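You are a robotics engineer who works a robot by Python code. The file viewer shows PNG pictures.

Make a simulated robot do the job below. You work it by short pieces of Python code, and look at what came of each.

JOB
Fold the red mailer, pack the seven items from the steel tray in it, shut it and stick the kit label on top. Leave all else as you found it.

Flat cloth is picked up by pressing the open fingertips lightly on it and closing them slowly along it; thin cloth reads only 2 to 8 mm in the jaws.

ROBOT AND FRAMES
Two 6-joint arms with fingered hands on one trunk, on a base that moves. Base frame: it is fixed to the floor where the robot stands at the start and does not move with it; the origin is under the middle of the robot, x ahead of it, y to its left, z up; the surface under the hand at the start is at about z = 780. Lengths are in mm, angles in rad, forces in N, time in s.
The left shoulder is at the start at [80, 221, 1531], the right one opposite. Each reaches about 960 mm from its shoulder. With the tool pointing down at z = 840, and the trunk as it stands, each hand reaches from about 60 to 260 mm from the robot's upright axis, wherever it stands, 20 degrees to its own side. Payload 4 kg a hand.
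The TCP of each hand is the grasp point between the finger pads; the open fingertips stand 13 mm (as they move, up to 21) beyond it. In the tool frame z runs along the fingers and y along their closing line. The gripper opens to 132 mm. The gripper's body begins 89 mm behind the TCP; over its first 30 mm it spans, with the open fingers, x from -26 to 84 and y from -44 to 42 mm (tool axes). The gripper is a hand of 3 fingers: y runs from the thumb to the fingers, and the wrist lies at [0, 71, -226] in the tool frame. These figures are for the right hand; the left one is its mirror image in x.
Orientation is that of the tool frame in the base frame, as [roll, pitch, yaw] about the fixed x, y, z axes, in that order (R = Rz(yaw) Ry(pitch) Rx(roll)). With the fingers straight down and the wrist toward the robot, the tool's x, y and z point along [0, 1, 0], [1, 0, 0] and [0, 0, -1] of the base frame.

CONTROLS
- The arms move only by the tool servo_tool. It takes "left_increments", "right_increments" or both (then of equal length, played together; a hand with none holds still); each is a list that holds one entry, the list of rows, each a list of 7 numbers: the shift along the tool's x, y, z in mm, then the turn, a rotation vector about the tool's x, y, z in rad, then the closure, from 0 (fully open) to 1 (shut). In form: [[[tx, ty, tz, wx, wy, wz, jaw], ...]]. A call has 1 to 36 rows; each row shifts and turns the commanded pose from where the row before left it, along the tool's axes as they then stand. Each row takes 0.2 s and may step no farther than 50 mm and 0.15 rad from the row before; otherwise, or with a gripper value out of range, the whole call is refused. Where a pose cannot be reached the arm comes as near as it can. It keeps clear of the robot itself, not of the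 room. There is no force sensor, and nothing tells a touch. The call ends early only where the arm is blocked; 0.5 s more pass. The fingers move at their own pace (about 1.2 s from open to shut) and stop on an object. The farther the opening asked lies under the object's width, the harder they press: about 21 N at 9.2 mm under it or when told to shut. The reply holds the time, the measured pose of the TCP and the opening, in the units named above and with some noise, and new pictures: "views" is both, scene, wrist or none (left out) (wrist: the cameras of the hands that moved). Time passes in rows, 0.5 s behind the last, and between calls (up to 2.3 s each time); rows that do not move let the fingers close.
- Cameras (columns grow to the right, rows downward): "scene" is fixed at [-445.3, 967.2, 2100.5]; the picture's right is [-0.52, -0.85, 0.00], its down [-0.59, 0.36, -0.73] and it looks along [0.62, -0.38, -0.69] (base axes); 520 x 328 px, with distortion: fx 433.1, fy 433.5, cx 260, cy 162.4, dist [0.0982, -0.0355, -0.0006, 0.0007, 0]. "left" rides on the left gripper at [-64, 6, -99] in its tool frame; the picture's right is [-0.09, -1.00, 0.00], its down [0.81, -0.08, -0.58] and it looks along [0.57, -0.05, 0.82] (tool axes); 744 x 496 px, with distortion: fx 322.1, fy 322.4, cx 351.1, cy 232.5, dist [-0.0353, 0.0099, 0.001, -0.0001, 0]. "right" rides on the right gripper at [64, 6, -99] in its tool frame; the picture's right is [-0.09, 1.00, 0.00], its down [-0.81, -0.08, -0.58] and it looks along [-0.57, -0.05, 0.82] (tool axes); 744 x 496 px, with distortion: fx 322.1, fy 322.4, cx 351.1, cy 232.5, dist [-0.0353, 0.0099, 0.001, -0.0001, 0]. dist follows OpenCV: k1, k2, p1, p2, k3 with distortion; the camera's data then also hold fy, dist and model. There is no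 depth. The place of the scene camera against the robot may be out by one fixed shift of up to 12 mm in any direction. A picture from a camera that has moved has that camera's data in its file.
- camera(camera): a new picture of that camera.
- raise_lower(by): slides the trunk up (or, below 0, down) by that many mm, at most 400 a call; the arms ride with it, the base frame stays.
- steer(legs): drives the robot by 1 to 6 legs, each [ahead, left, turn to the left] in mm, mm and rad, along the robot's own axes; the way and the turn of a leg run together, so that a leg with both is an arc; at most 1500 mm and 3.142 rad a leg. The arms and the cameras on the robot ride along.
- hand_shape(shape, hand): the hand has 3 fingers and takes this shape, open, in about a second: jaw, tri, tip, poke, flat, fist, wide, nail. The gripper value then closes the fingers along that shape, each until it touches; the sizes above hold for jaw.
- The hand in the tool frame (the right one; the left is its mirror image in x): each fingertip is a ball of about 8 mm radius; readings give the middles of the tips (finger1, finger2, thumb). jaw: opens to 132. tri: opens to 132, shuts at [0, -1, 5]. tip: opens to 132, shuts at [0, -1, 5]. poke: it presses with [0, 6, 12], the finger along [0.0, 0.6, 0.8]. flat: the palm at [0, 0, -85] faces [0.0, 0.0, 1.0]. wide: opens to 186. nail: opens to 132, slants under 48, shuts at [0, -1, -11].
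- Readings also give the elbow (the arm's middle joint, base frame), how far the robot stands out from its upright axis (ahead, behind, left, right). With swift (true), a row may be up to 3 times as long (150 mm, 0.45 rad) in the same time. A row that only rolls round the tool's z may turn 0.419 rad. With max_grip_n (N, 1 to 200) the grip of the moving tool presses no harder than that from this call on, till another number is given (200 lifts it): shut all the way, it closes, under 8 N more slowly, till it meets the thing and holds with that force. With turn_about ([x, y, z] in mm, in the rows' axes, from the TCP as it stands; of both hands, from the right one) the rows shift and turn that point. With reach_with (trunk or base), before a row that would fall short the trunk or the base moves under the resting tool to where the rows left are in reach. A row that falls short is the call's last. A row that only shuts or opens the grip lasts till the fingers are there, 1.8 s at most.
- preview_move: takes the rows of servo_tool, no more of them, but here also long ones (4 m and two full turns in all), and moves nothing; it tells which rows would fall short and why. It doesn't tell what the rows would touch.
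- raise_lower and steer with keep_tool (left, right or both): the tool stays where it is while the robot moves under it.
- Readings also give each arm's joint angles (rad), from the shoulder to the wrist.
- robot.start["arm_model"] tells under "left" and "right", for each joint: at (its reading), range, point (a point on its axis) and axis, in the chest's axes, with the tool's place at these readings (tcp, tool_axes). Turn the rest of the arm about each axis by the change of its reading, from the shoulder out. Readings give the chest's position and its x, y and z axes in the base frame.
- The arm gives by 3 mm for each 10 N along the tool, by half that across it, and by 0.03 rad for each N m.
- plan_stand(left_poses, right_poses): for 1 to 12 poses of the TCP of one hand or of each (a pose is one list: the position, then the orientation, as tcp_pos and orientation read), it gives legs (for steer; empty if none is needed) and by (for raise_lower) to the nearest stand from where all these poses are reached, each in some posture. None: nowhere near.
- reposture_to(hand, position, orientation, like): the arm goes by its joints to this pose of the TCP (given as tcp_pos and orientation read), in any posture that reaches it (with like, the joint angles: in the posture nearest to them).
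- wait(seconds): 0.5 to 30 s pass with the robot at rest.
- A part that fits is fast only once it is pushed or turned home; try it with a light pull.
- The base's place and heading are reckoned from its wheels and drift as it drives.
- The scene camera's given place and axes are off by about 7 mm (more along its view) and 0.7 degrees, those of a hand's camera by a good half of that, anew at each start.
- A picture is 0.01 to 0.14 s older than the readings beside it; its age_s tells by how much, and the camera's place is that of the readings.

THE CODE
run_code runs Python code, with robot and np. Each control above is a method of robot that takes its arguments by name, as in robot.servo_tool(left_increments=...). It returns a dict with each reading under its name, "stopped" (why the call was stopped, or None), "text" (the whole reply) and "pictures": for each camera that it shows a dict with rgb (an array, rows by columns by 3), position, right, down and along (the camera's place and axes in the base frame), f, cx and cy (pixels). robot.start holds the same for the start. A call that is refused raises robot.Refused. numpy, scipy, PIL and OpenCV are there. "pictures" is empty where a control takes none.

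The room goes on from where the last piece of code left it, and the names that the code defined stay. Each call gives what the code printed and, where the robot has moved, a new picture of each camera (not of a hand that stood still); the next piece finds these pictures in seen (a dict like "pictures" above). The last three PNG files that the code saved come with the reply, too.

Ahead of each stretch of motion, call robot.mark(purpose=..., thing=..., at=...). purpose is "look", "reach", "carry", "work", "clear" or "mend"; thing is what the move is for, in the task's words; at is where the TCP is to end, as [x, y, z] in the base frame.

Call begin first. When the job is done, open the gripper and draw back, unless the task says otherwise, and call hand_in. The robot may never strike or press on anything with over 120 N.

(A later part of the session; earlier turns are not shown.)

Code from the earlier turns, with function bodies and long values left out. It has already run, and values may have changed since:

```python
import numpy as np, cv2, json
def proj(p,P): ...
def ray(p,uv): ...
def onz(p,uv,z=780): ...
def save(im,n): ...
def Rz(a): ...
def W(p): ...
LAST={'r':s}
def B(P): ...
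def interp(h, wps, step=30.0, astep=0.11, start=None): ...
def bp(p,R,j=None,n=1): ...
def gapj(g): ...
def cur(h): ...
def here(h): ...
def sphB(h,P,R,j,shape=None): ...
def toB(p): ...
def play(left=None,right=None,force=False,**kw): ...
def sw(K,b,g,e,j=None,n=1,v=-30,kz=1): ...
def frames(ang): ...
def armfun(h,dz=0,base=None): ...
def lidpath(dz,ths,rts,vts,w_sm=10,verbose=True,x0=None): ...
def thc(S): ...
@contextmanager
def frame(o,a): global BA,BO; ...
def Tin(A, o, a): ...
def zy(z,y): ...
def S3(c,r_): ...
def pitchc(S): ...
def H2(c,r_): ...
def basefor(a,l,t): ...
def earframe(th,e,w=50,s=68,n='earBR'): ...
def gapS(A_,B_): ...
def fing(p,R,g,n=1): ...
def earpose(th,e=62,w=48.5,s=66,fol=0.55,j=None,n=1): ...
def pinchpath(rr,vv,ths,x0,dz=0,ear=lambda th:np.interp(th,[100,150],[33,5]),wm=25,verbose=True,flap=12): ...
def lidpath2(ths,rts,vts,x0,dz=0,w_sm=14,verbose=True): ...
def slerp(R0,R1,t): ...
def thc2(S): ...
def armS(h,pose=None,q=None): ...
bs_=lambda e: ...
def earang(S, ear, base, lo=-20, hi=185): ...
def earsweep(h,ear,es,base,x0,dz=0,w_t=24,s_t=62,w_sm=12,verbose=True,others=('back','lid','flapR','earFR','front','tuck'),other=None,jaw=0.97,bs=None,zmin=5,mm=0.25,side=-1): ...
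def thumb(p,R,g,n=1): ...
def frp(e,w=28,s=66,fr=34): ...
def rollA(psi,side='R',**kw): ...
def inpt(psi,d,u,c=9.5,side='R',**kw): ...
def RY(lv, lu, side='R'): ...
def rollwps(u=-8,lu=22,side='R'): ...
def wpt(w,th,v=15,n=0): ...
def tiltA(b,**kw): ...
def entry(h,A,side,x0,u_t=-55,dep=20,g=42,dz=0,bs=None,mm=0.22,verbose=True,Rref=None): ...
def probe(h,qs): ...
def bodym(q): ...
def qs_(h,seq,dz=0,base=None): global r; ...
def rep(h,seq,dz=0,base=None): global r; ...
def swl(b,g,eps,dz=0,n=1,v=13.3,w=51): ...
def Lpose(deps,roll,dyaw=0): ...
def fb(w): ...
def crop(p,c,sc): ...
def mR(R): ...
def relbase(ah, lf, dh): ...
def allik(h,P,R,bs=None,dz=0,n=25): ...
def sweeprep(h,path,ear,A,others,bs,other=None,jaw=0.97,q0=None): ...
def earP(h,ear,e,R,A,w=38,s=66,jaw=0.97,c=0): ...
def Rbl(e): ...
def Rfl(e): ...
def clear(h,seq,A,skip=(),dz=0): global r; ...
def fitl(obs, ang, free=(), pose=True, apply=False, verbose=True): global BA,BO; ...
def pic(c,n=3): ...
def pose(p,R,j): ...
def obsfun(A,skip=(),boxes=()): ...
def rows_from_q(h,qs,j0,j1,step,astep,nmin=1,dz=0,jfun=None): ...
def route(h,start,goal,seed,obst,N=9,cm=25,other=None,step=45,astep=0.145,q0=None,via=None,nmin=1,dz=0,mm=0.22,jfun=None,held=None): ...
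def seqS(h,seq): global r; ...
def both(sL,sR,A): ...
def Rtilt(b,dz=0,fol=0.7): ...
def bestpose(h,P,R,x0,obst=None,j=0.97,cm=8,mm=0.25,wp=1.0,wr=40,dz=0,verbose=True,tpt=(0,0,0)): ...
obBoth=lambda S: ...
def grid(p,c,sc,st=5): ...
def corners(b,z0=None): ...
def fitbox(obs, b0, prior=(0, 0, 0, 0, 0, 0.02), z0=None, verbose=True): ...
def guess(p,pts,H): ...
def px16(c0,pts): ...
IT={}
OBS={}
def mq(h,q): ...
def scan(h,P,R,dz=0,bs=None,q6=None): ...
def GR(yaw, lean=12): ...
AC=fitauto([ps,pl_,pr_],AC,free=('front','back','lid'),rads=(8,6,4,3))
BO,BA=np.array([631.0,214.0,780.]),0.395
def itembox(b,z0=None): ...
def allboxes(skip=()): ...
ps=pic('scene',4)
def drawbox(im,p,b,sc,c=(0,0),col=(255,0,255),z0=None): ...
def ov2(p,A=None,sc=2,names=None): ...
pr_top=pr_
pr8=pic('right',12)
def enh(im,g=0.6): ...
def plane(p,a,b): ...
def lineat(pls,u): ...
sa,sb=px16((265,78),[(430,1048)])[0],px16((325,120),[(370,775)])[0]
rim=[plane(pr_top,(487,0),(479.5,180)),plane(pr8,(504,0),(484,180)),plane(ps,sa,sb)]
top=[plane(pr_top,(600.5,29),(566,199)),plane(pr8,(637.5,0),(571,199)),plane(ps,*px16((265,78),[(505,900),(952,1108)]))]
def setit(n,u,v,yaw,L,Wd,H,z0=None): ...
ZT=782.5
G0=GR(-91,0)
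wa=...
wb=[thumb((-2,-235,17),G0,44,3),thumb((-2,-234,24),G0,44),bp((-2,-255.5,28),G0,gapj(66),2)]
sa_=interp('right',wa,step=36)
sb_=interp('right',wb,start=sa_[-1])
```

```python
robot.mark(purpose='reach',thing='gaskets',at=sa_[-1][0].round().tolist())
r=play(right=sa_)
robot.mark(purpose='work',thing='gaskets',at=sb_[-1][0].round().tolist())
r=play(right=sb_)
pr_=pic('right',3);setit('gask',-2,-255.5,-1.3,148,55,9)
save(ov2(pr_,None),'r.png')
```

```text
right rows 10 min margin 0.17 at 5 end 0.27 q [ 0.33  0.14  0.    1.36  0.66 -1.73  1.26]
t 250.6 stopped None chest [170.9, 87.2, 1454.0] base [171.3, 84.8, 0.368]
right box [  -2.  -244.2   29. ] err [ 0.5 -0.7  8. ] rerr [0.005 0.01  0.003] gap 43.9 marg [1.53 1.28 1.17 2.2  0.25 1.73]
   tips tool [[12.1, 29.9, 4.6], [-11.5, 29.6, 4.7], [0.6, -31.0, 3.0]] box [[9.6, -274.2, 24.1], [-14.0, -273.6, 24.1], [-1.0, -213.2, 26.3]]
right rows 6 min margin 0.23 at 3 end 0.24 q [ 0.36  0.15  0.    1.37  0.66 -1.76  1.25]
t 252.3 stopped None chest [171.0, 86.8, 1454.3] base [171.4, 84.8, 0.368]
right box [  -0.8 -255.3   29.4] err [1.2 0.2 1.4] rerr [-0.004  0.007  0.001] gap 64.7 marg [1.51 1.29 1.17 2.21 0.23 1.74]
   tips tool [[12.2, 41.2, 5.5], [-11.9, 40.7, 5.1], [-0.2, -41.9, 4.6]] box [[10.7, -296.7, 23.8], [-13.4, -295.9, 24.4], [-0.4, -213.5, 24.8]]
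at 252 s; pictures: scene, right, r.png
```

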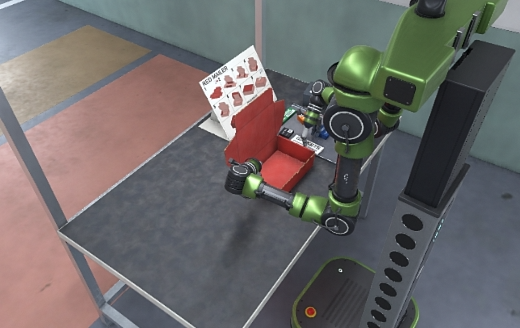

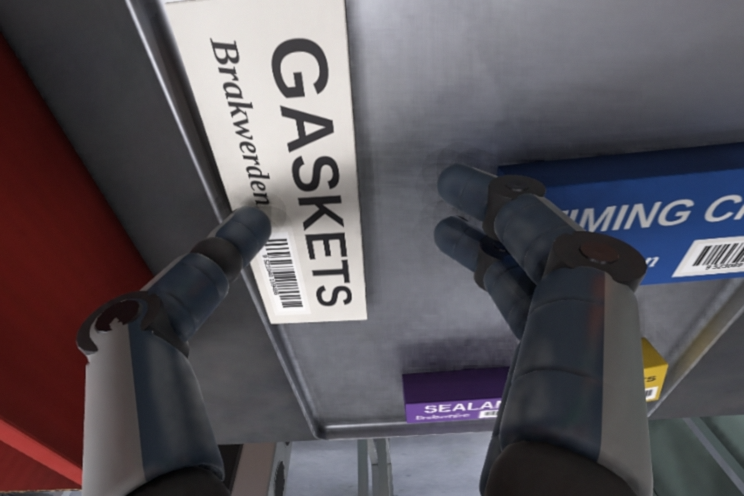

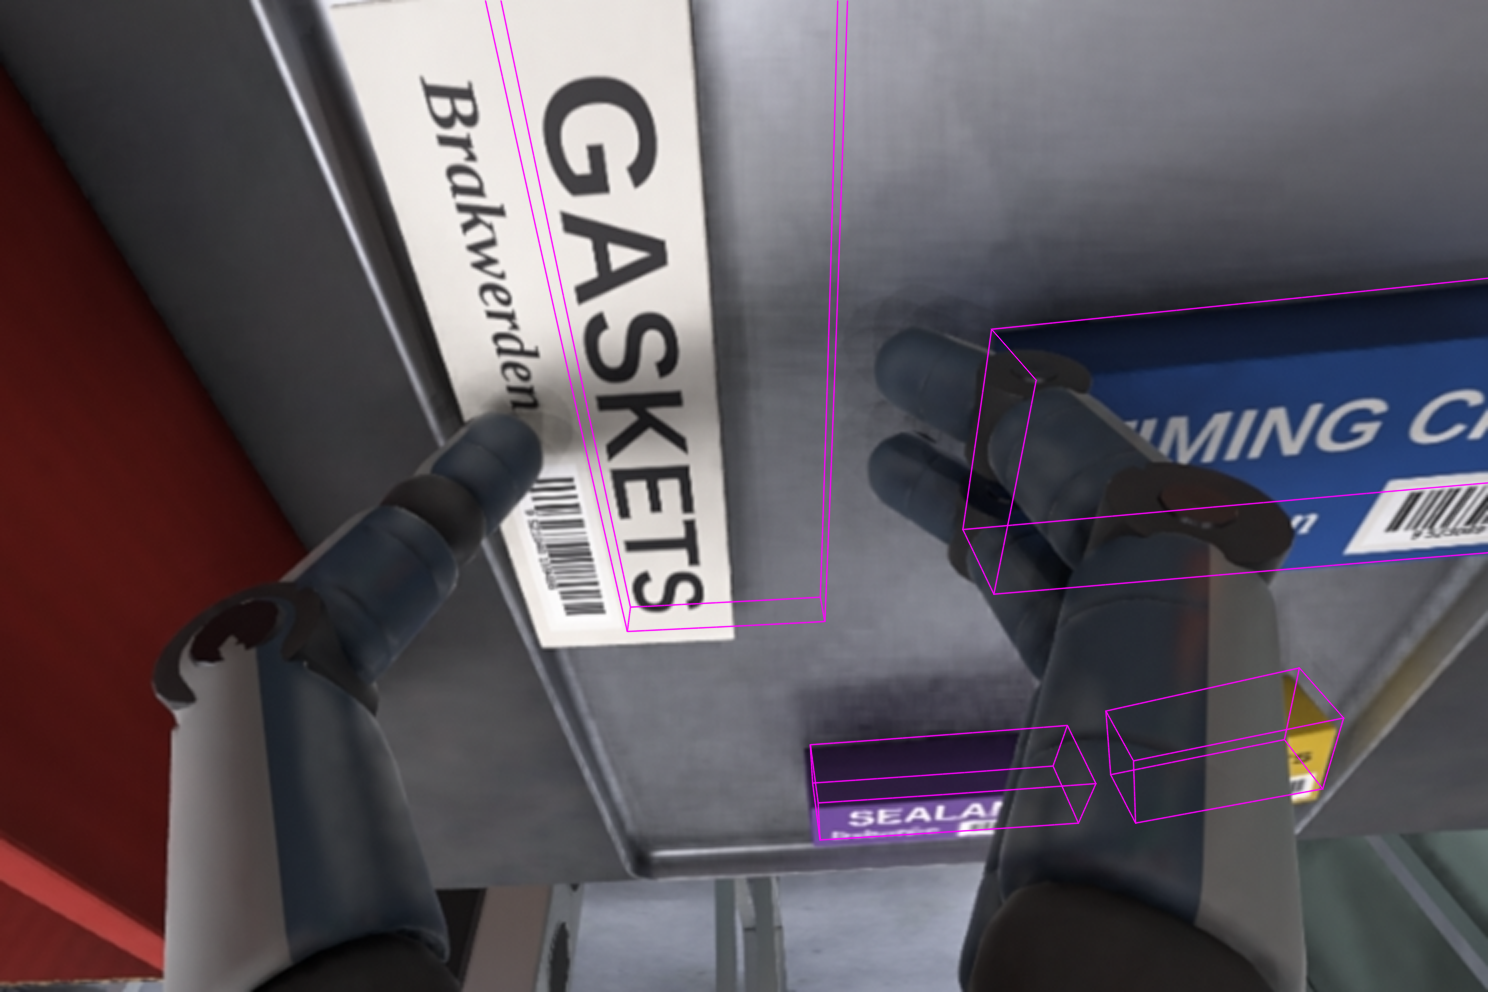

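```python
ps=pic('scene',6)
for z in (791,794,797.5):
    print(z,'now',[B(np.ravel(onz(pr_,np.array(H2(*q)),z)))[:2].round(1).tolist() for q in((330,8),(543,647),(735,638),(691,0))],'before',[B(np.ravel(onz(pr_top,np.array(q),z)))[:2].round(1).tolist() for q in((504.5,34.3),(488,190),(600.5,29),(566,199))])
def tri(obs):
    A=np.zeros((3,3));b=np.zeros(3)
    for p,px in obs:
        d=np.ravel(ray(p,np.array(px,float)));M=np.eye(3)-np.outer(d,d);A+=M;b+=M@np.array(p['position'])
    P=np.linalg.solve(A,b);return B(P).round(1),[(proj(p,P)[0]-px).round(1).tolist() for p,px in obs]
print('chain far-left bottom',tri([(pr_top,H2(1311,283)),(pr8,H2(1359,244)),(pr_,H2(993,327))]))
print('rim',lineat([plane(pr_top,(487,0),(479.5,180)),plane(pr8,(504,0),(484,180)),plane(pr_,H2(255,0),H2(437,435))],0))
print('B serif',tri([(pr_top,(522.3,53)),(pr8,(545.2,21.5))]),'G',tri([(pr_top,(570.6,86)),(pr8,(596.3,61.3))]))
save(grid(pr_,(100,0,400,340),4,10),'r.png');save(grid(ps,(280,120,345,165),14),'s.png')
```

```text
791 now [[71.2, -205.2], [-80.5, -200.8], [-81.8, -256.2], [65.8, -260.9]] before [[72.8, -207.8], [-21.3, -204.5], [71.1, -263.0], [-31.9, -259.4]]
794 now [[71.0, -206.6], [-76.9, -202.3], [-78.2, -256.4], [65.8, -260.9]] before [[72.4, -206.6], [-20.3, -203.4], [70.8, -261.0], [-30.8, -257.6]]
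797.5 now [[70.8, -208.3], [-72.7, -204.2], [-73.9, -256.6], [65.7, -261.0]] before [[72.0, -205.2], [-19.3, -202.1], [70.4, -258.8], [-29.6, -255.3]]
chain far-left bottom (array([   2.2, -318.5,    2.5]), [[-0.2, -0.1], [-0.0, -0.5], [0.4, 0.9]])
rim [  -0.    -196.786   13.832]
B serif (array([  62. , -219.1,   10.8]), [[-0.2, 0.2], [0.3, -0.2]]) G (array([  41.5, -249.3,   13.1]), [[-0.1, 0.1], [0.1, -0.1]])
at 252 s; pictures: r.png, s.png
```

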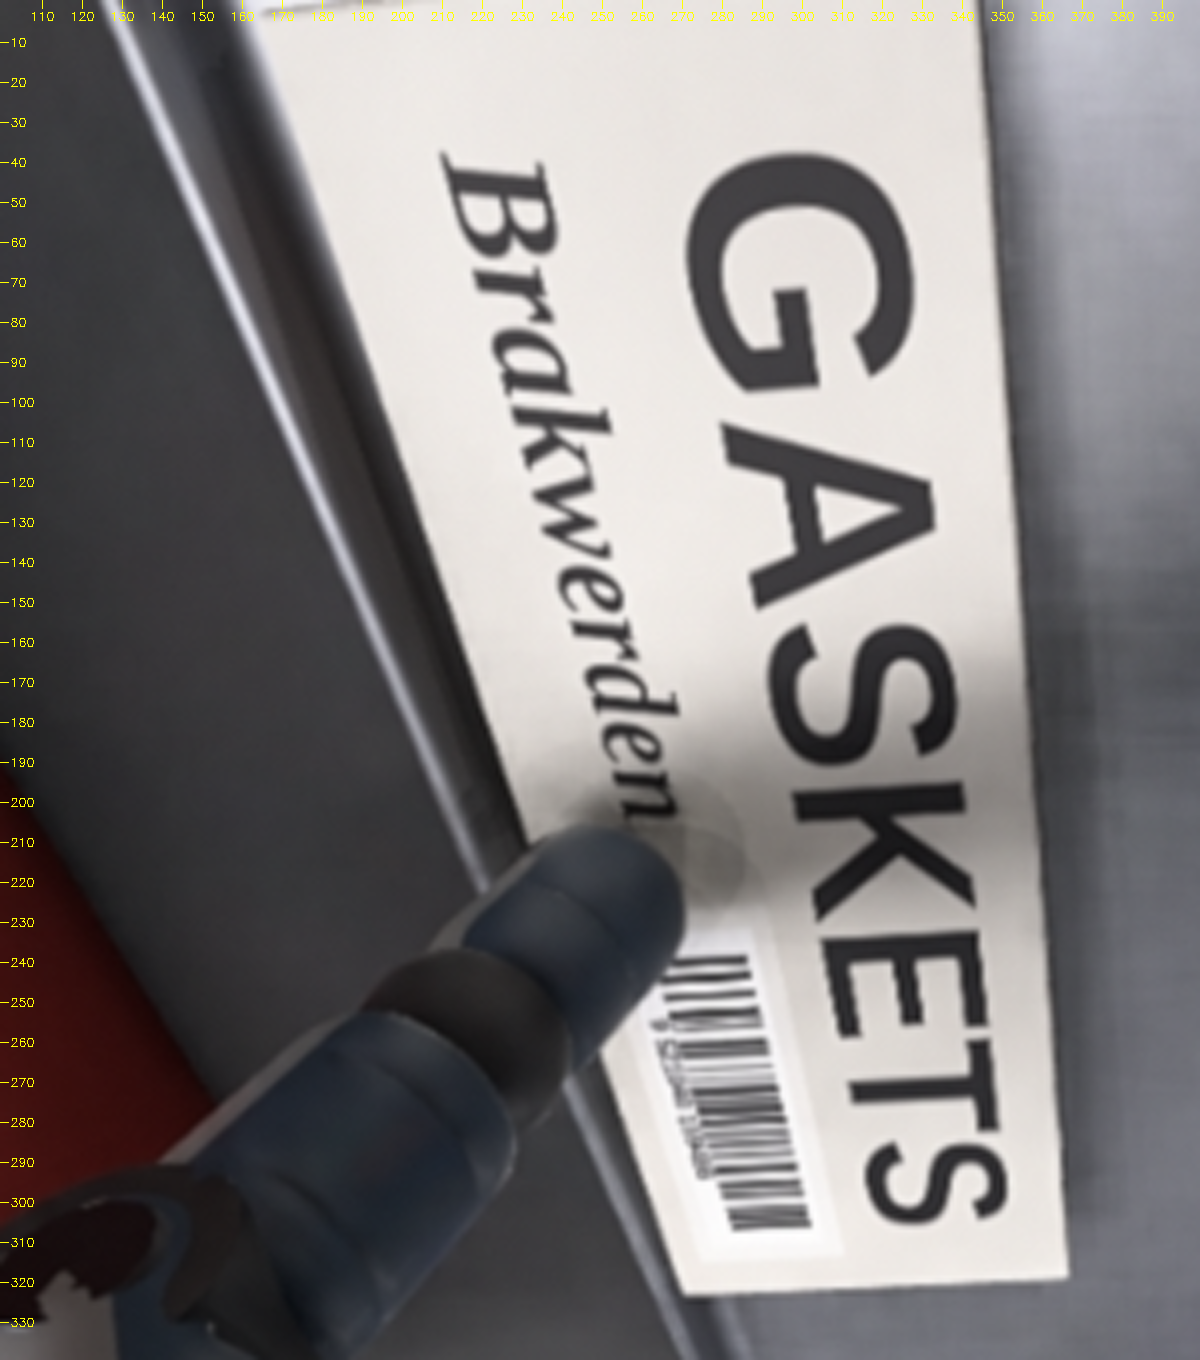

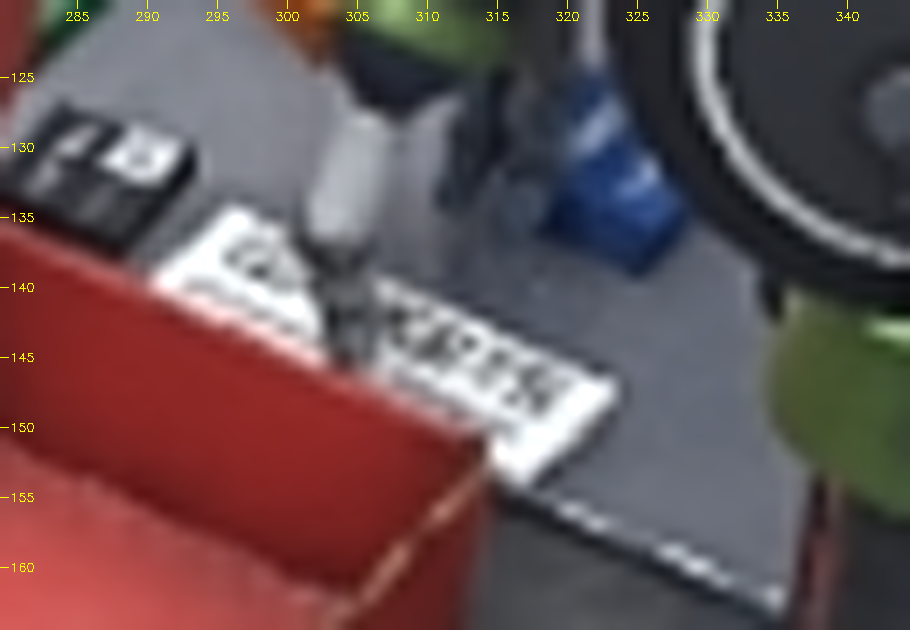

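```python
setit('gask',-3,-232,-1.7,149,55,9.5)
sR=interp('right',[thumb((-2,-217,21.5),G0,56,2),thumb((-2,-217,16.5),G0,56,2),thumb((-2,-217,16.5),G0,56,1)])
robot.mark(purpose='mend',thing='gaskets',at=sR[-1][0].round().tolist())
r=play(right=sR);print(r['right_elbow'],r['right_joint angles'],r['trunk travel left (down, up)'])
pr_=pic('right',3);save(ov2(pr_,None),'r.png')
```

```text
right rows 5 min margin 0.25 at 0 end 0.26 q [ 0.36  0.15  0.    1.34  0.65 -1.74  1.24]
t 253.8 stopped None chest [169.9, 86.6, 1455.0] base [171.4, 84.8, 0.368]
right box [  -1.6 -254.3   27.6] err [ 1.1 -0.8  7.1] rerr [0.008 0.006 0.003] gap 54.8 marg [1.51 1.29 1.19 2.2  0.24 1.75]
   tips tool [[12.1, 36.0, 4.5], [-12.0, 36.2, 4.4], [-0.6, -36.3, 4.1]] box [[10.0, -290.4, 22.7], [-14.1, -290.3, 22.9], [-1.7, -217.9, 23.9]]
[412.5, -92.8, 1090.0] [0.361, 0.141, 0.0, 1.379, 0.663, -1.77, 1.25] [-707.0, 133.0]
at 254 s; pictures: scene, right, r.png
```

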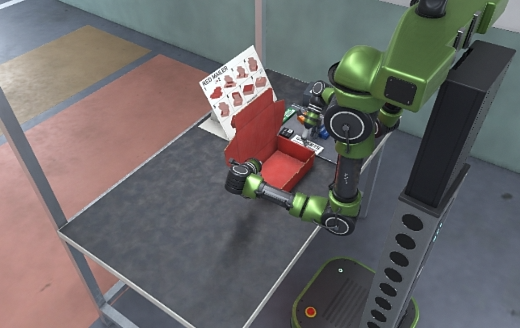

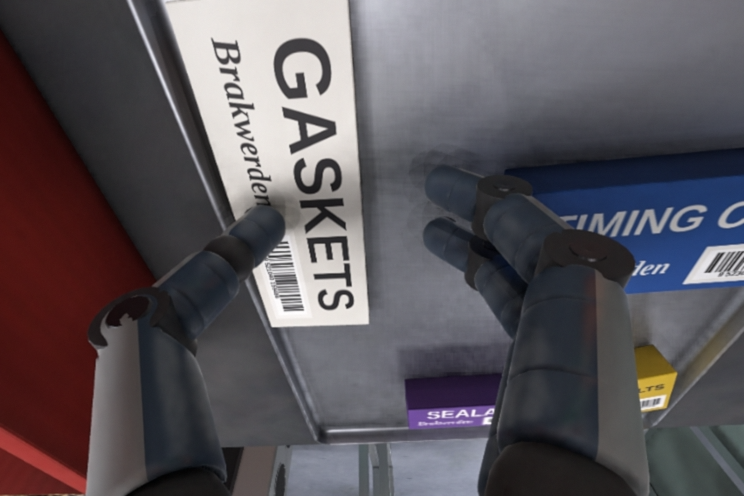

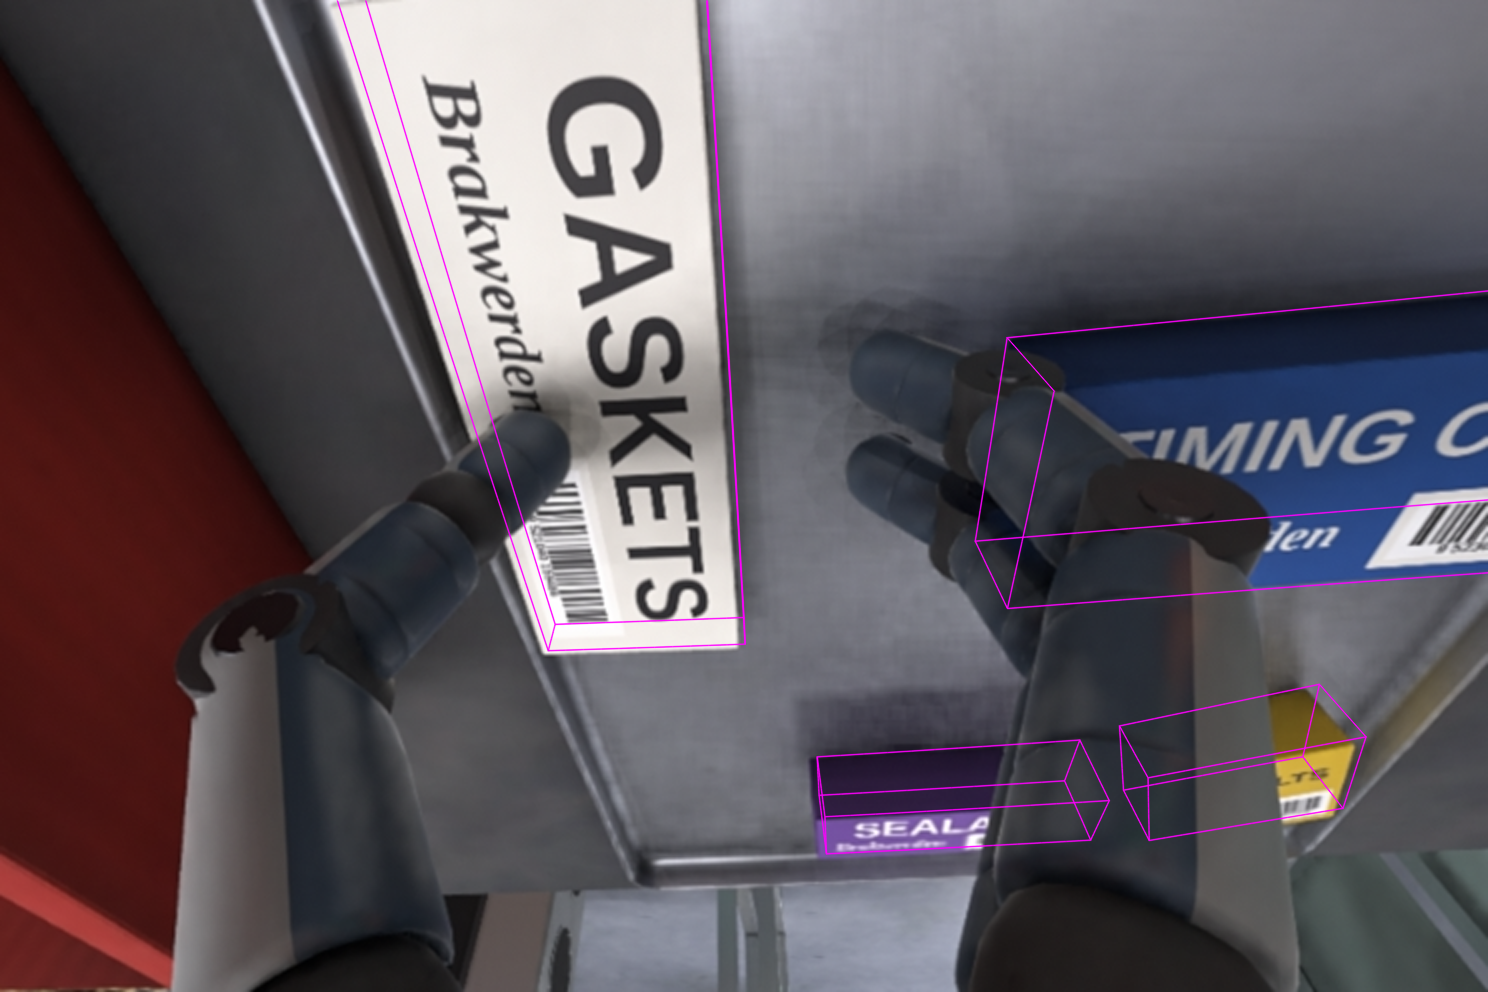

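```python
print(r['text'][-400:])
sR=interp('right',[thumb((-2,-218,19.5),G0,56,1),thumb((-2,-239,19.5),G0,44,3)])
robot.mark(purpose='work',thing='gaskets',at=sR[-1][0].round().tolist())
r=play(right=sR)
pr_=pic('right',3);save(ov2(pr_,None),'r.png')
```

```text
les: [0.361, 0.141, 0.0, 1.379, 0.663, -1.77, 1.25]
right_elbow: [412.5, -92.8, 1090.0]
right joints allow a turn about the tool's z of: [1.571, -0.524]
trunk travel left (down, up): [-707.0, 133.0]
robot x, y, heading: [171.4, 84.8, 0.368]
stands out: [571.0, 290.0, 362.0, 436.0]
chest position: [169.9, 86.6, 1455.0]
chest axes: [[0.933, 0.36, -0.0007], [-0.36, 0.933, 0.0003], [0.0008, 0.0, 1.0]]
right rows 4 min margin 0.24 at 3 end 0.24 q [ 0.39  0.17  0.    1.32  0.65 -1.76  1.21]
t 255.3 stopped None chest [171.0, 86.0, 1454.7] base [171.3, 84.8, 0.368]
right box [  -1.6 -268.8   27.8] err [0.9 0.7 4.3] rerr [-0.001  0.004  0.002] gap 42.8 marg [1.48 1.31 1.2  2.21 0.22 1.78]
   tips tool [[11.7, 30.0, 4.9], [-12.2, 29.8, 4.7], [-0.1, -30.0, 4.1]] box [[9.6, -298.9, 22.8], [-14.3, -298.4, 23.1], [-1.3, -238.8, 23.7]]
at 255 s; pictures: scene, right, r.png
```

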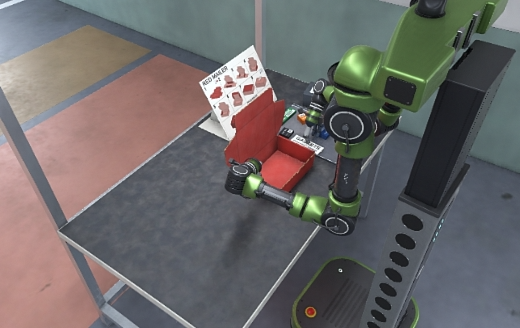

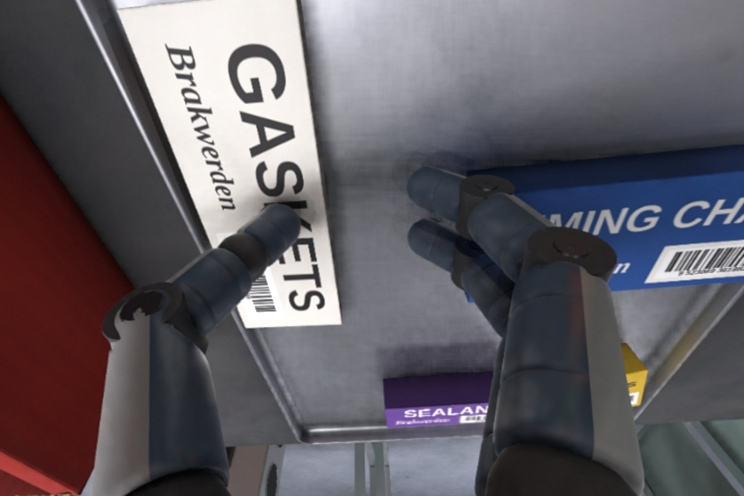

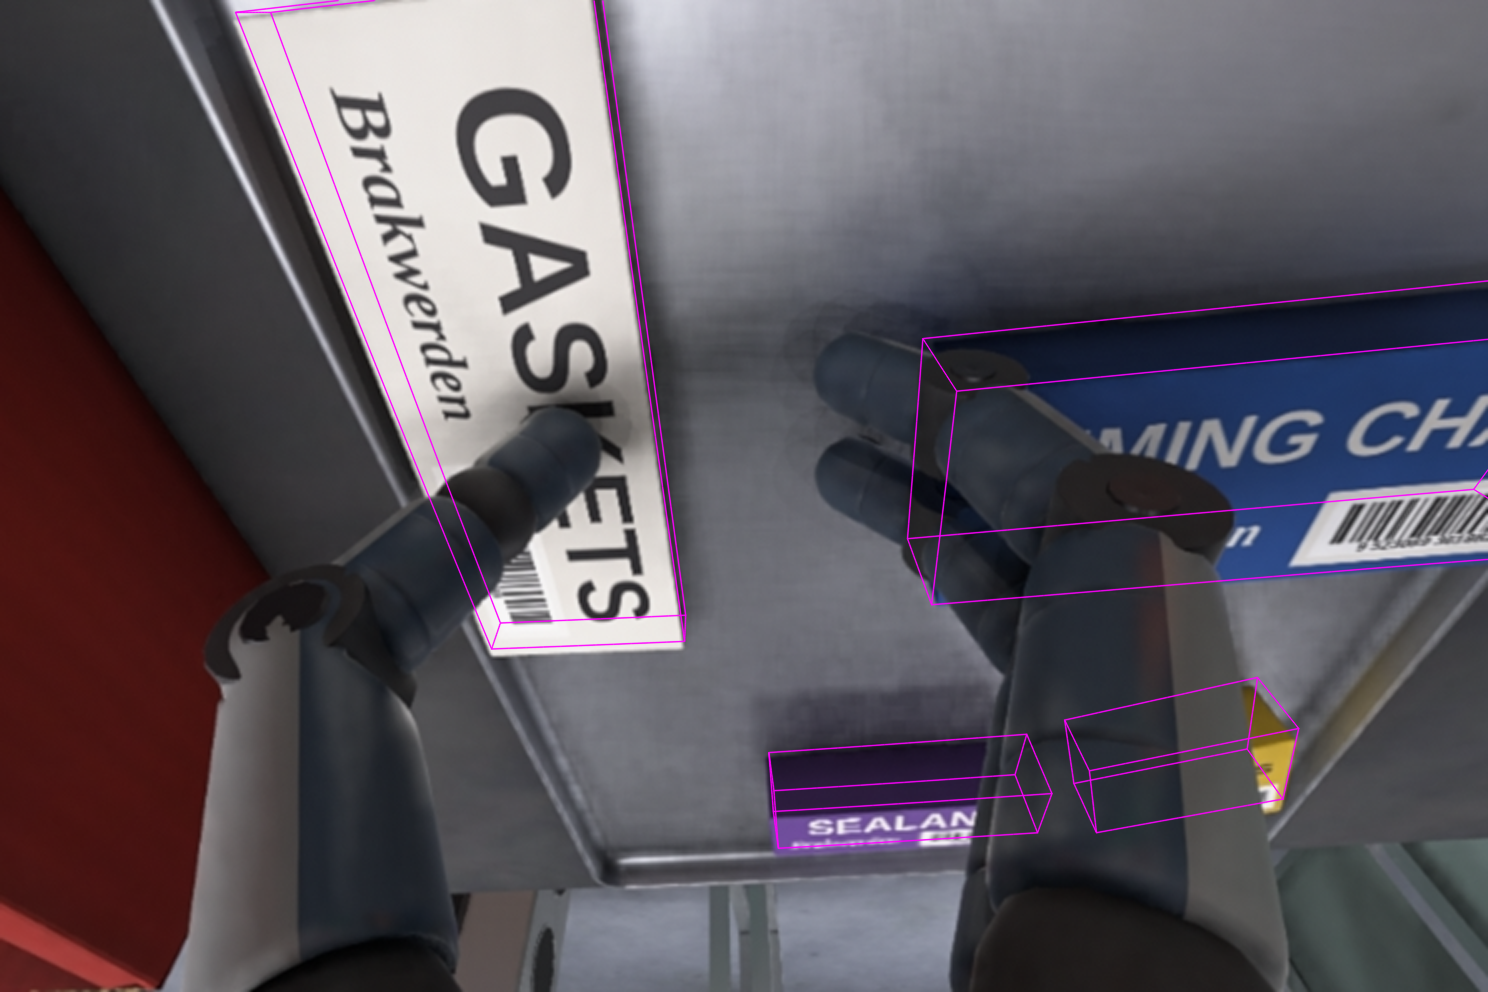

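```python
print('B serif',tri([(pr_top,(522.3,53)),(pr8,(545.2,21.5)),(pr_,H2(331,89))]),'G',tri([(pr_top,(570.6,86)),(pr8,(596.3,61.3)),(pr_,H2(556,205))]),'corner',tri([(pr_top,(504.5,34.3)),(pr_,H2(237,13))]))
print(r['text'])
ps=pic('scene',6)
save(grid(pr_,(200,130,480,290),5,10),'r.png');save(crop(ps,(260,70,400,190),8),'s.png')
```

```text
B serif (array([  61.5, -217.8,   13.5]), [[-0.4, 0.8], [0.2, 1.1], [-1.2, -3.1]]) G (array([  40.7, -249.3,   13.4]), [[0.0, 1.4], [0.1, 1.6], [-1.6, -4.9]]) corner (array([  72.3, -207.2,   12.5]), [[0.0, 0.5], [-0.5, -1.0]])
time_s: 255.3
left_tcp_pos: [545.8, 388.6, 929.5]
left_orientation: [-2.67, 0.255, -2.623]
left_finger_gap: 37.2
left_shape: jaw
left_fingertips: [[-12.1, 25.8, 5.2], [12.4, 26.9, 5.1], [0.5, -28.2, 4.1]]
left_joint angles: [0.262, -0.152, 0.0, 1.876, 1.189, -1.634, 1.433]
left_elbow: [147.2, 309.2, 1076.6]
right_tcp_pos: [732.9, -34.7, 807.8]
right_orientation: [-3.141, 0.004, 0.38]
right_finger_gap: 42.8
right_shape: jaw
right_fingertips: [[11.7, 30.0, 4.9], [-12.2, 29.8, 4.7], [-0.1, -30.0, 4.1]]
right_joint angles: [0.391, 0.155, 0.0, 1.365, 0.649, -1.787, 1.225]
right_elbow: [420.2, -92.2, 1090.8]
right joints allow a turn about the tool's z of: [1.571, -0.524]
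trunk travel left (down, up): [-707.0, 133.0]
robot x, y, heading: [171.3, 84.8, 0.368]
stands out: [571.0, 290.0, 363.0, 450.0]
chest position: [171.0, 86.0, 1454.7]
chest axes: [[0.9329, 0.36, -0.0014], [-0.36, 0.9329, 0.0002], [0.0013, 0.0003, 1.0]]
at 255 s; pictures: r.png, s.png
```

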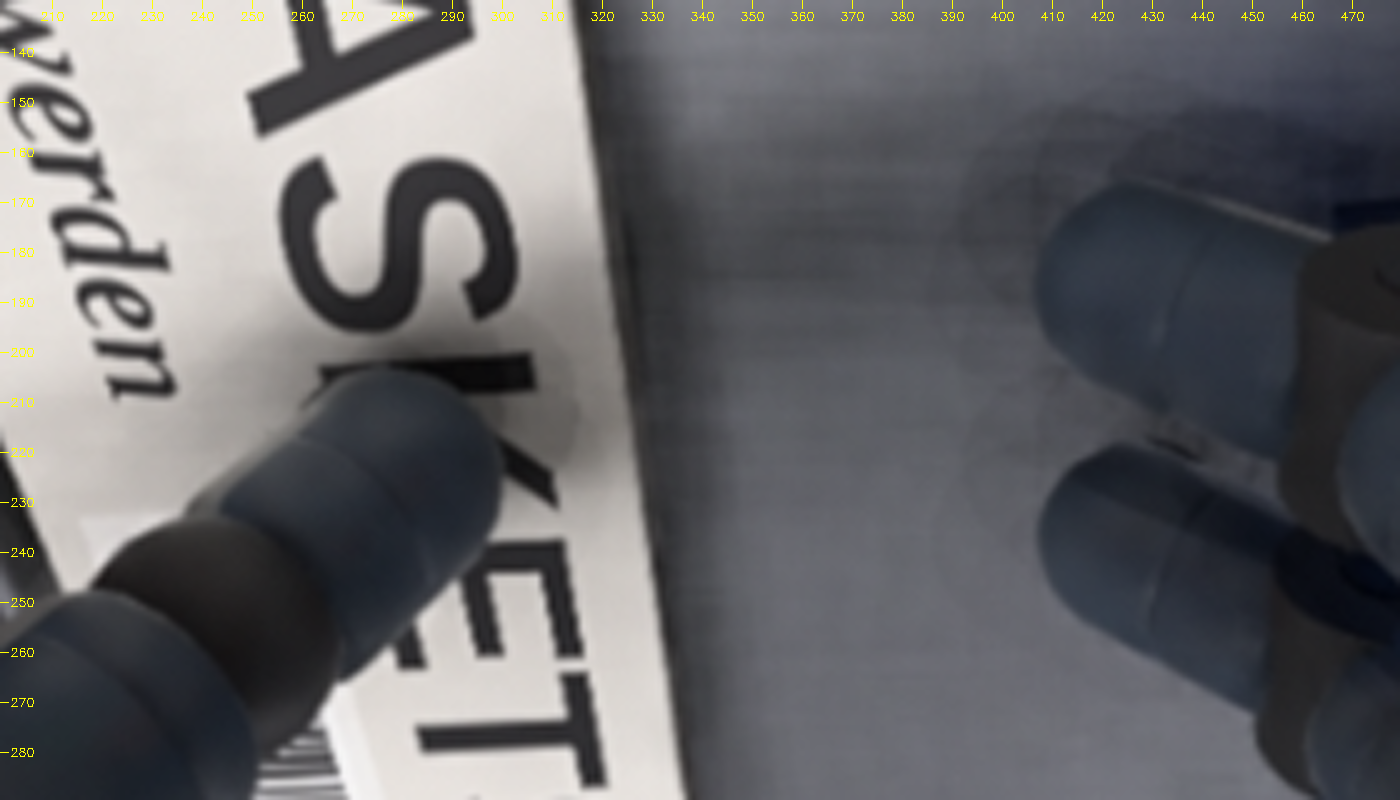

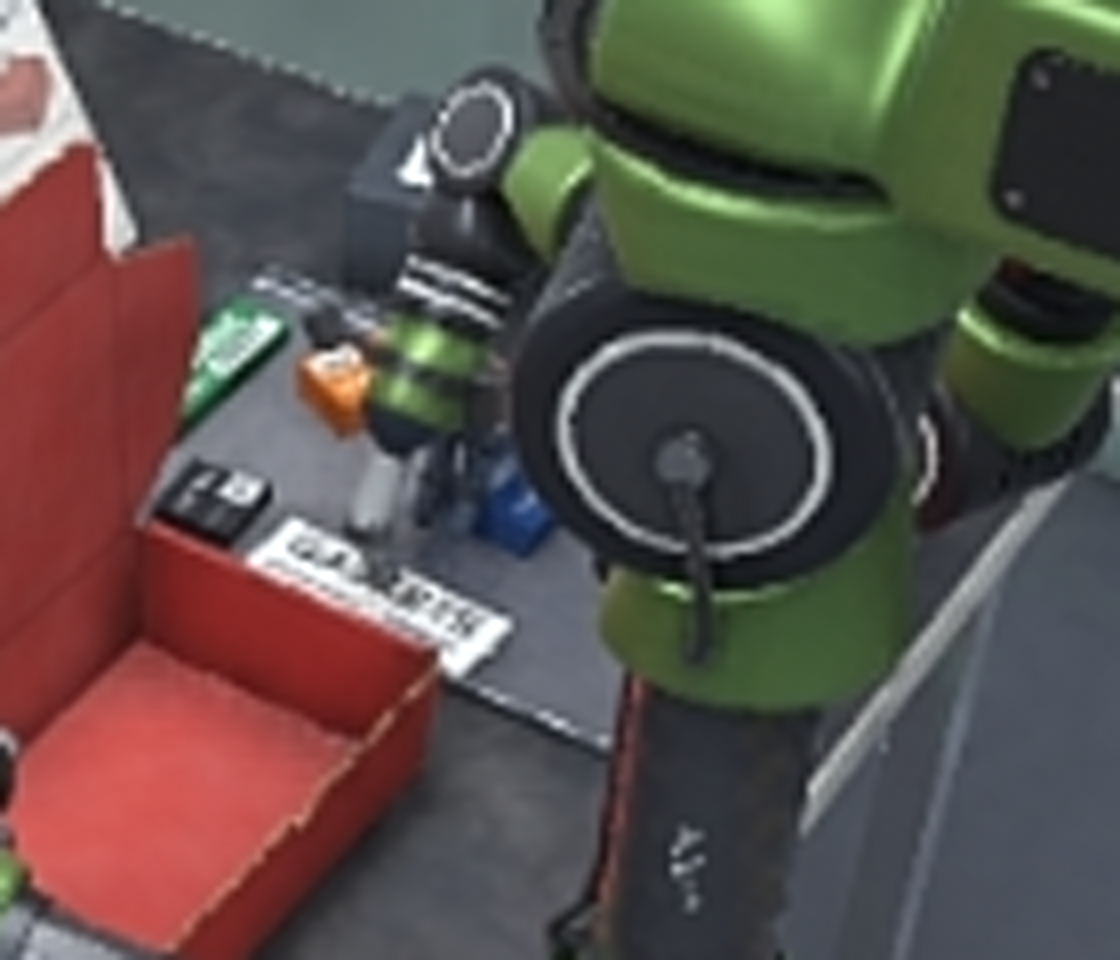

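```python
setit('gask',-2.5,-232,-1.7,148,54,10.8)
IT={k:np.r_[v[:6],ZT] for k,v in IT.items()}
RIM=[(np.array([25.,-197,8]),Rz(0.01),np.array([245.,3,8.5]))]
def OB(skip=(),A=None): return obsfun(A or AC,boxes=allboxes(skip)+RIM)
def ibox(n): 
    b=IT[n];return B([b[0],b[1],b[6]]),np.degrees(b[2]-BA),b[3:6]
def heldS(n,P,R):
    c,ya,(L,Wd,H)=ibox(n);rr=max(H/2,6)
    pts=np.array([[a,b,H/2] for a in np.linspace(-L/2+rr*0.6,L/2-rr*0.6,max(2,int(L/28)+1)) for b in (-Wd/2+rr*0.6,Wd/2-rr*0.6)])@Rz(np.radians(ya)).T+c
    return np.c_[(pts-P)@R,np.full(len(pts),rr)]
def near(a,ref,per): return ref+(a-ref+per/2)%per-per/2
def reach(n,yaw,lean,gap,zb,up=42,lift=None,via=None,cm=18,dxy=(0,0),seed=None):
    c,ya,dim=ibox(n);R=GR(yaw,lean);P=np.array([c[0]+dxy[0],c[1]+dxy[1],zb])-R@np.array([0,0,4.6])
    s=interp('right',lift,step=40,astep=0.14) if lift else []
    st=s[-1] if s else here('right')[0];j0=st[2]
    s+=route('right',st,pose(P+[0,0,up],R,gapj(gap)),seed if seed is not None else [0.5,0.1,0,1.4,0,-1.3,np.clip(1.3+np.radians(-90-yaw),0,2.7)],OB(),N=6,via=via,cm=cm,other=lambda x:armS('left'),jfun=lambda f:j0+(gapj(gap)-j0)*min(1,f*2))
    s2=interp('right',[bp(P+[0,0,14],R,gapj(gap)),bp(P,R,gapj(gap))],start=s[-1],step=30)
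    return s,s2,P,R
def prt(seq,skip=(),held=None):
    rep('right',seq);o=OB(skip);out=[]
    for p in seq:
        P,R,j=toB(p);S=sphB('right',P,R,j,'jaw')
        if held is not None: S=np.r_[S,np.c_[P+held[:,:3]@R.T,held[:,3]]]
        out.append('(%d,%d,%d|%d)'%(*P.round(),o(S).min()))
    print(' '.join(out))
PR,RR=cur('right')[:2]
s1,s2,Pg,Rg=reach('chain',near(ibox('chain')[1]+90,-180,180),6,80,16.5,lift=[bp(PR+[0,-4,26],RR,gapj(50))])
prt(s1+s2)
```

```text
right 14 rows; margin 0.18 (row 0, joint 4) body 0.39 (row 11) low -1
(-3,-273,50|8) (-3,-286,58|13) (-4,-297,63|20) (-6,-308,65|23) (-8,-318,65|25) (-10,-328,66|25) (-12,-338,65|20) (-15,-348,65|20) (-17,-358,64|21) (-20,-368,64|22) (-22,-378,63|22) (-25,-389,63|22) (-25,-389,35|11) (-25,-389,21|-1)
at 255 s; pictures: none, as the robot has not moved
```

```python
robot.mark(purpose='reach',thing='timing chain',at=s2[-1][0].round().tolist())
r=play(right=s1+s2+[(s2[-1][0],s2[-1][1],1.0)])
pr_=pic('right',2);save(ov2(pr_,None),'r.png')
```

```text
right rows 15 min margin 0.18 at 0 end 0.64 q [ 0.55 -0.02  0.    1.55  0.38 -0.91  2.36]
t 260.3 stopped None chest [171.5, 86.0, 1454.7] base [171.4, 84.9, 0.368]
right box [ -25.4 -388.3   24.2] err [-0.4  0.3  3.1] rerr [-0.002  0.007 -0.002] gap 52.9 marg [1.31 1.12 0.99 2.49 1.08 0.63]
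   tips tool [[11.8, 33.8, 5.2], [-11.7, 34.6, 4.6], [0.5, -34.5, 2.7]] box [[-59.0, -401.1, 20.5], [-60.2, -377.7, 18.7], [9.1, -388.6, 21.3]]
at 260 s; pictures: scene, right, r.png
```

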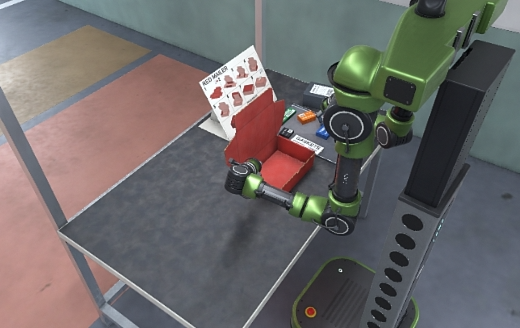

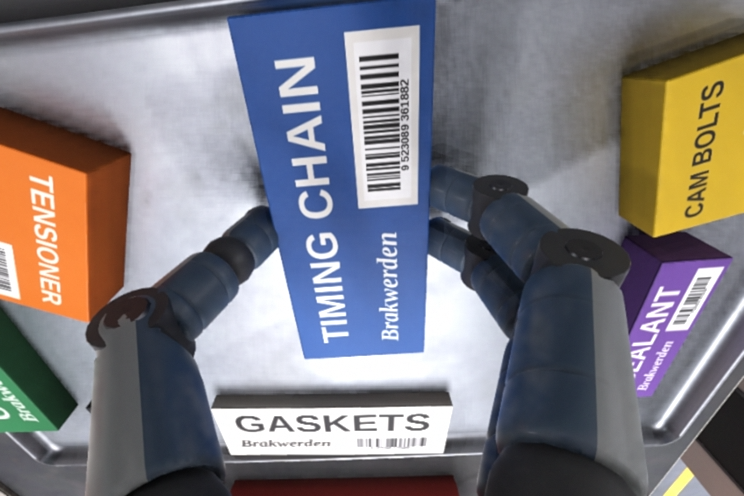

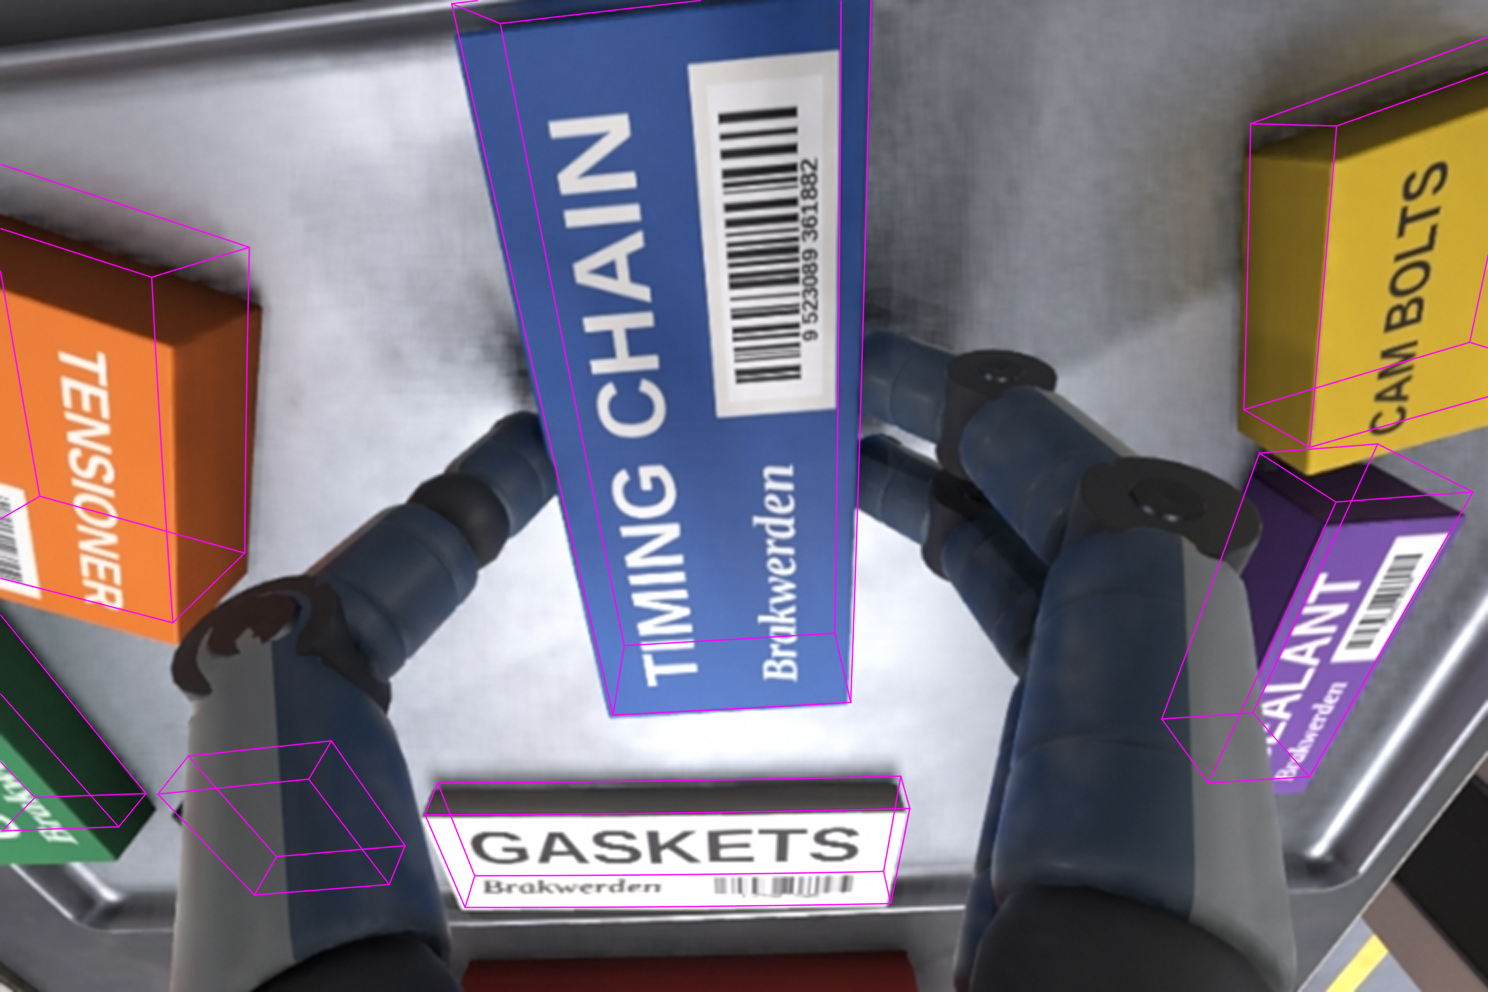

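```python
def addobs(n,p,top=(),bot=(),w=1.0,prior=(0,0,0,0.05,0.05,0.05)):
    OBS[n]=[(a,b,c,min(d,0.35) if a.get('cam')=='scene' else d) for a,b,c,d in OBS[n]]+[(p,np.array(H2(*q)),1,w) for q in top]+[(p,np.array(H2(*q)),0,w) for q in bot]
    print(n,end=' ');IT[n]=np.r_[fitbox(OBS[n],IT[n][:6],prior=prior),ZT]
pc=pr_
OBS['bolts']=[(a,b,c,0.15) for a,b,c,d in OBS['bolts']];OBS['sealant']=[(a,b,c,min(d,0.3) if a.get('cam')=='scene' else 0.1) for a,b,c,d in OBS['sealant']]
addobs('tens',pc,[(176,347),(176,643)],[(262,307),(245,572)])
addobs('bolts',pc,[(1332,165),(1310,476)],[(1245,153),(1238,428)])
addobs('sealant',pc,[(1345,522),(1463,512),(1305,790)],[(1372,470)])
addobs('guide',pc,[(118,860)],[(157,803)])
def carry(n,u,v,zbot,yawh,open_g,dzfix=0.0,cm=15,via=None,lift=34,zpre=100):
    r=LAST['r'];Pm=B(r['right_tcp_pos']);Pc,Rc_=cur('right')[:2];c,ya,dim=ibox(n);held=heldS(n,Pm,Rc_)
    y0=np.degrees(np.arctan2(Rc_[1,1],Rc_[0,1]));dy=(yawh-y0+180)%360-180;Rd=Rz(np.radians(dy));R=Rd@Rc_
    P=np.array([u,v,zbot])+Rd@(Pm-c)+[0,0,Pc[2]-Pm[2]+dzfix]
    s=interp('right',[bp(Pc+[0,0,10],Rc_,1.0),bp(Pc+[0,0,lift],Rc_,1.0)],step=30)
    pre=P+[0,0,zpre-zbot]
    jh=gapj(r['right_finger_gap'])
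    rt=route('right',(s[-1][0],s[-1][1],jh),pose(pre,R,jh),[-0.2,0,0,1.7,0.6,-1.4,1.8],OB((n,)),N=7,via=via,cm=cm,other=lambda x:armS('left'),held=held)
    s+=[(p[0],p[1],1.0) for p in rt]
    s2=interp('right',[bp(P+[0,0,12],R,1.0),bp(P,R,1.0)],start=s[-1],step=32)
    new=(n,u,v,ya+dy,*dim,zbot)
    prt([(p[0],p[1],jh) for p in s+s2],(n,),held)
    return s,s2,P,R,new
s1,s2,Pp,Rp,new=carry('chain',3,66,2,-90,66,via=[(-25,-260,115),(-10,-80,135)])
```

```text
tens [ 876.5 -108.9 -116.3   74.7   47.8   25. ] box [ 102. -392.] res 0.6
bolts [ 643.7 -223.6  -72.8   59.5   45.7   19.7] box [-157. -409.] res 1.5
sealant [ 597.8 -143.   -88.2   90.5   23.3   20.3] box [-168. -317.] res 2.6
guide [936.2 -22.8 -90.1 165.8  39.8  18.2] box [ 191. -336.] res 1.0
right 17 rows; margin 0.58 (row 12, joint 4) body 0.35 (row 3) low -2
(-25,-389,31|8) (-25,-389,55|32) (-18,-347,68|39) (-11,-305,82|48) (-6,-264,96|44) (-1,-223,108|12) (3,-183,117|12) (5,-143,123|15) (6,-104,124|15) (6,-63,124|17) (6,-22,122|17) (5,21,120|19) (2,66,119|23) (2,66,90|19) (2,66,61|12) (2,66,33|8) (2,66,21|-3)
at 260 s; pictures: none, as the robot has not moved
```

```python
robot.mark(purpose='carry',thing='timing chain',at=s2[-1][0].round().tolist())
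r=play(right=s1+s2);setit(*new)
pr_=pic('right',2);pl_=pic('left',2);save(ov2(pr_,AC),'r.png');save(ov2(pl_,None),'l.png')
```

```text
right rows 17 min margin 0.58 at 12 end 0.82 q [-0.42  0.1   0.    1.4   0.65 -1.19  1.78]
t 264.1 stopped None chest [171.1, 86.5, 1453.1] base [171.3, 84.8, 0.368]
right box [ 1.  67.  22.3] err [-1.2  1.4  1.7] rerr [-0.001  0.001 -0.006] gap 52.9 marg [1.44 1.24 1.14 2.22 0.81 1.21]
   tips tool [[11.8, 33.8, 5.2], [-11.7, 34.6, 4.6], [0.5, -34.5, 2.7]] box [[13.1, 33.1, 18.4], [-10.3, 32.4, 16.5], [2.0, 101.4, 19.6]]
at 264 s; pictures: scene, right, r.png, l.png
```

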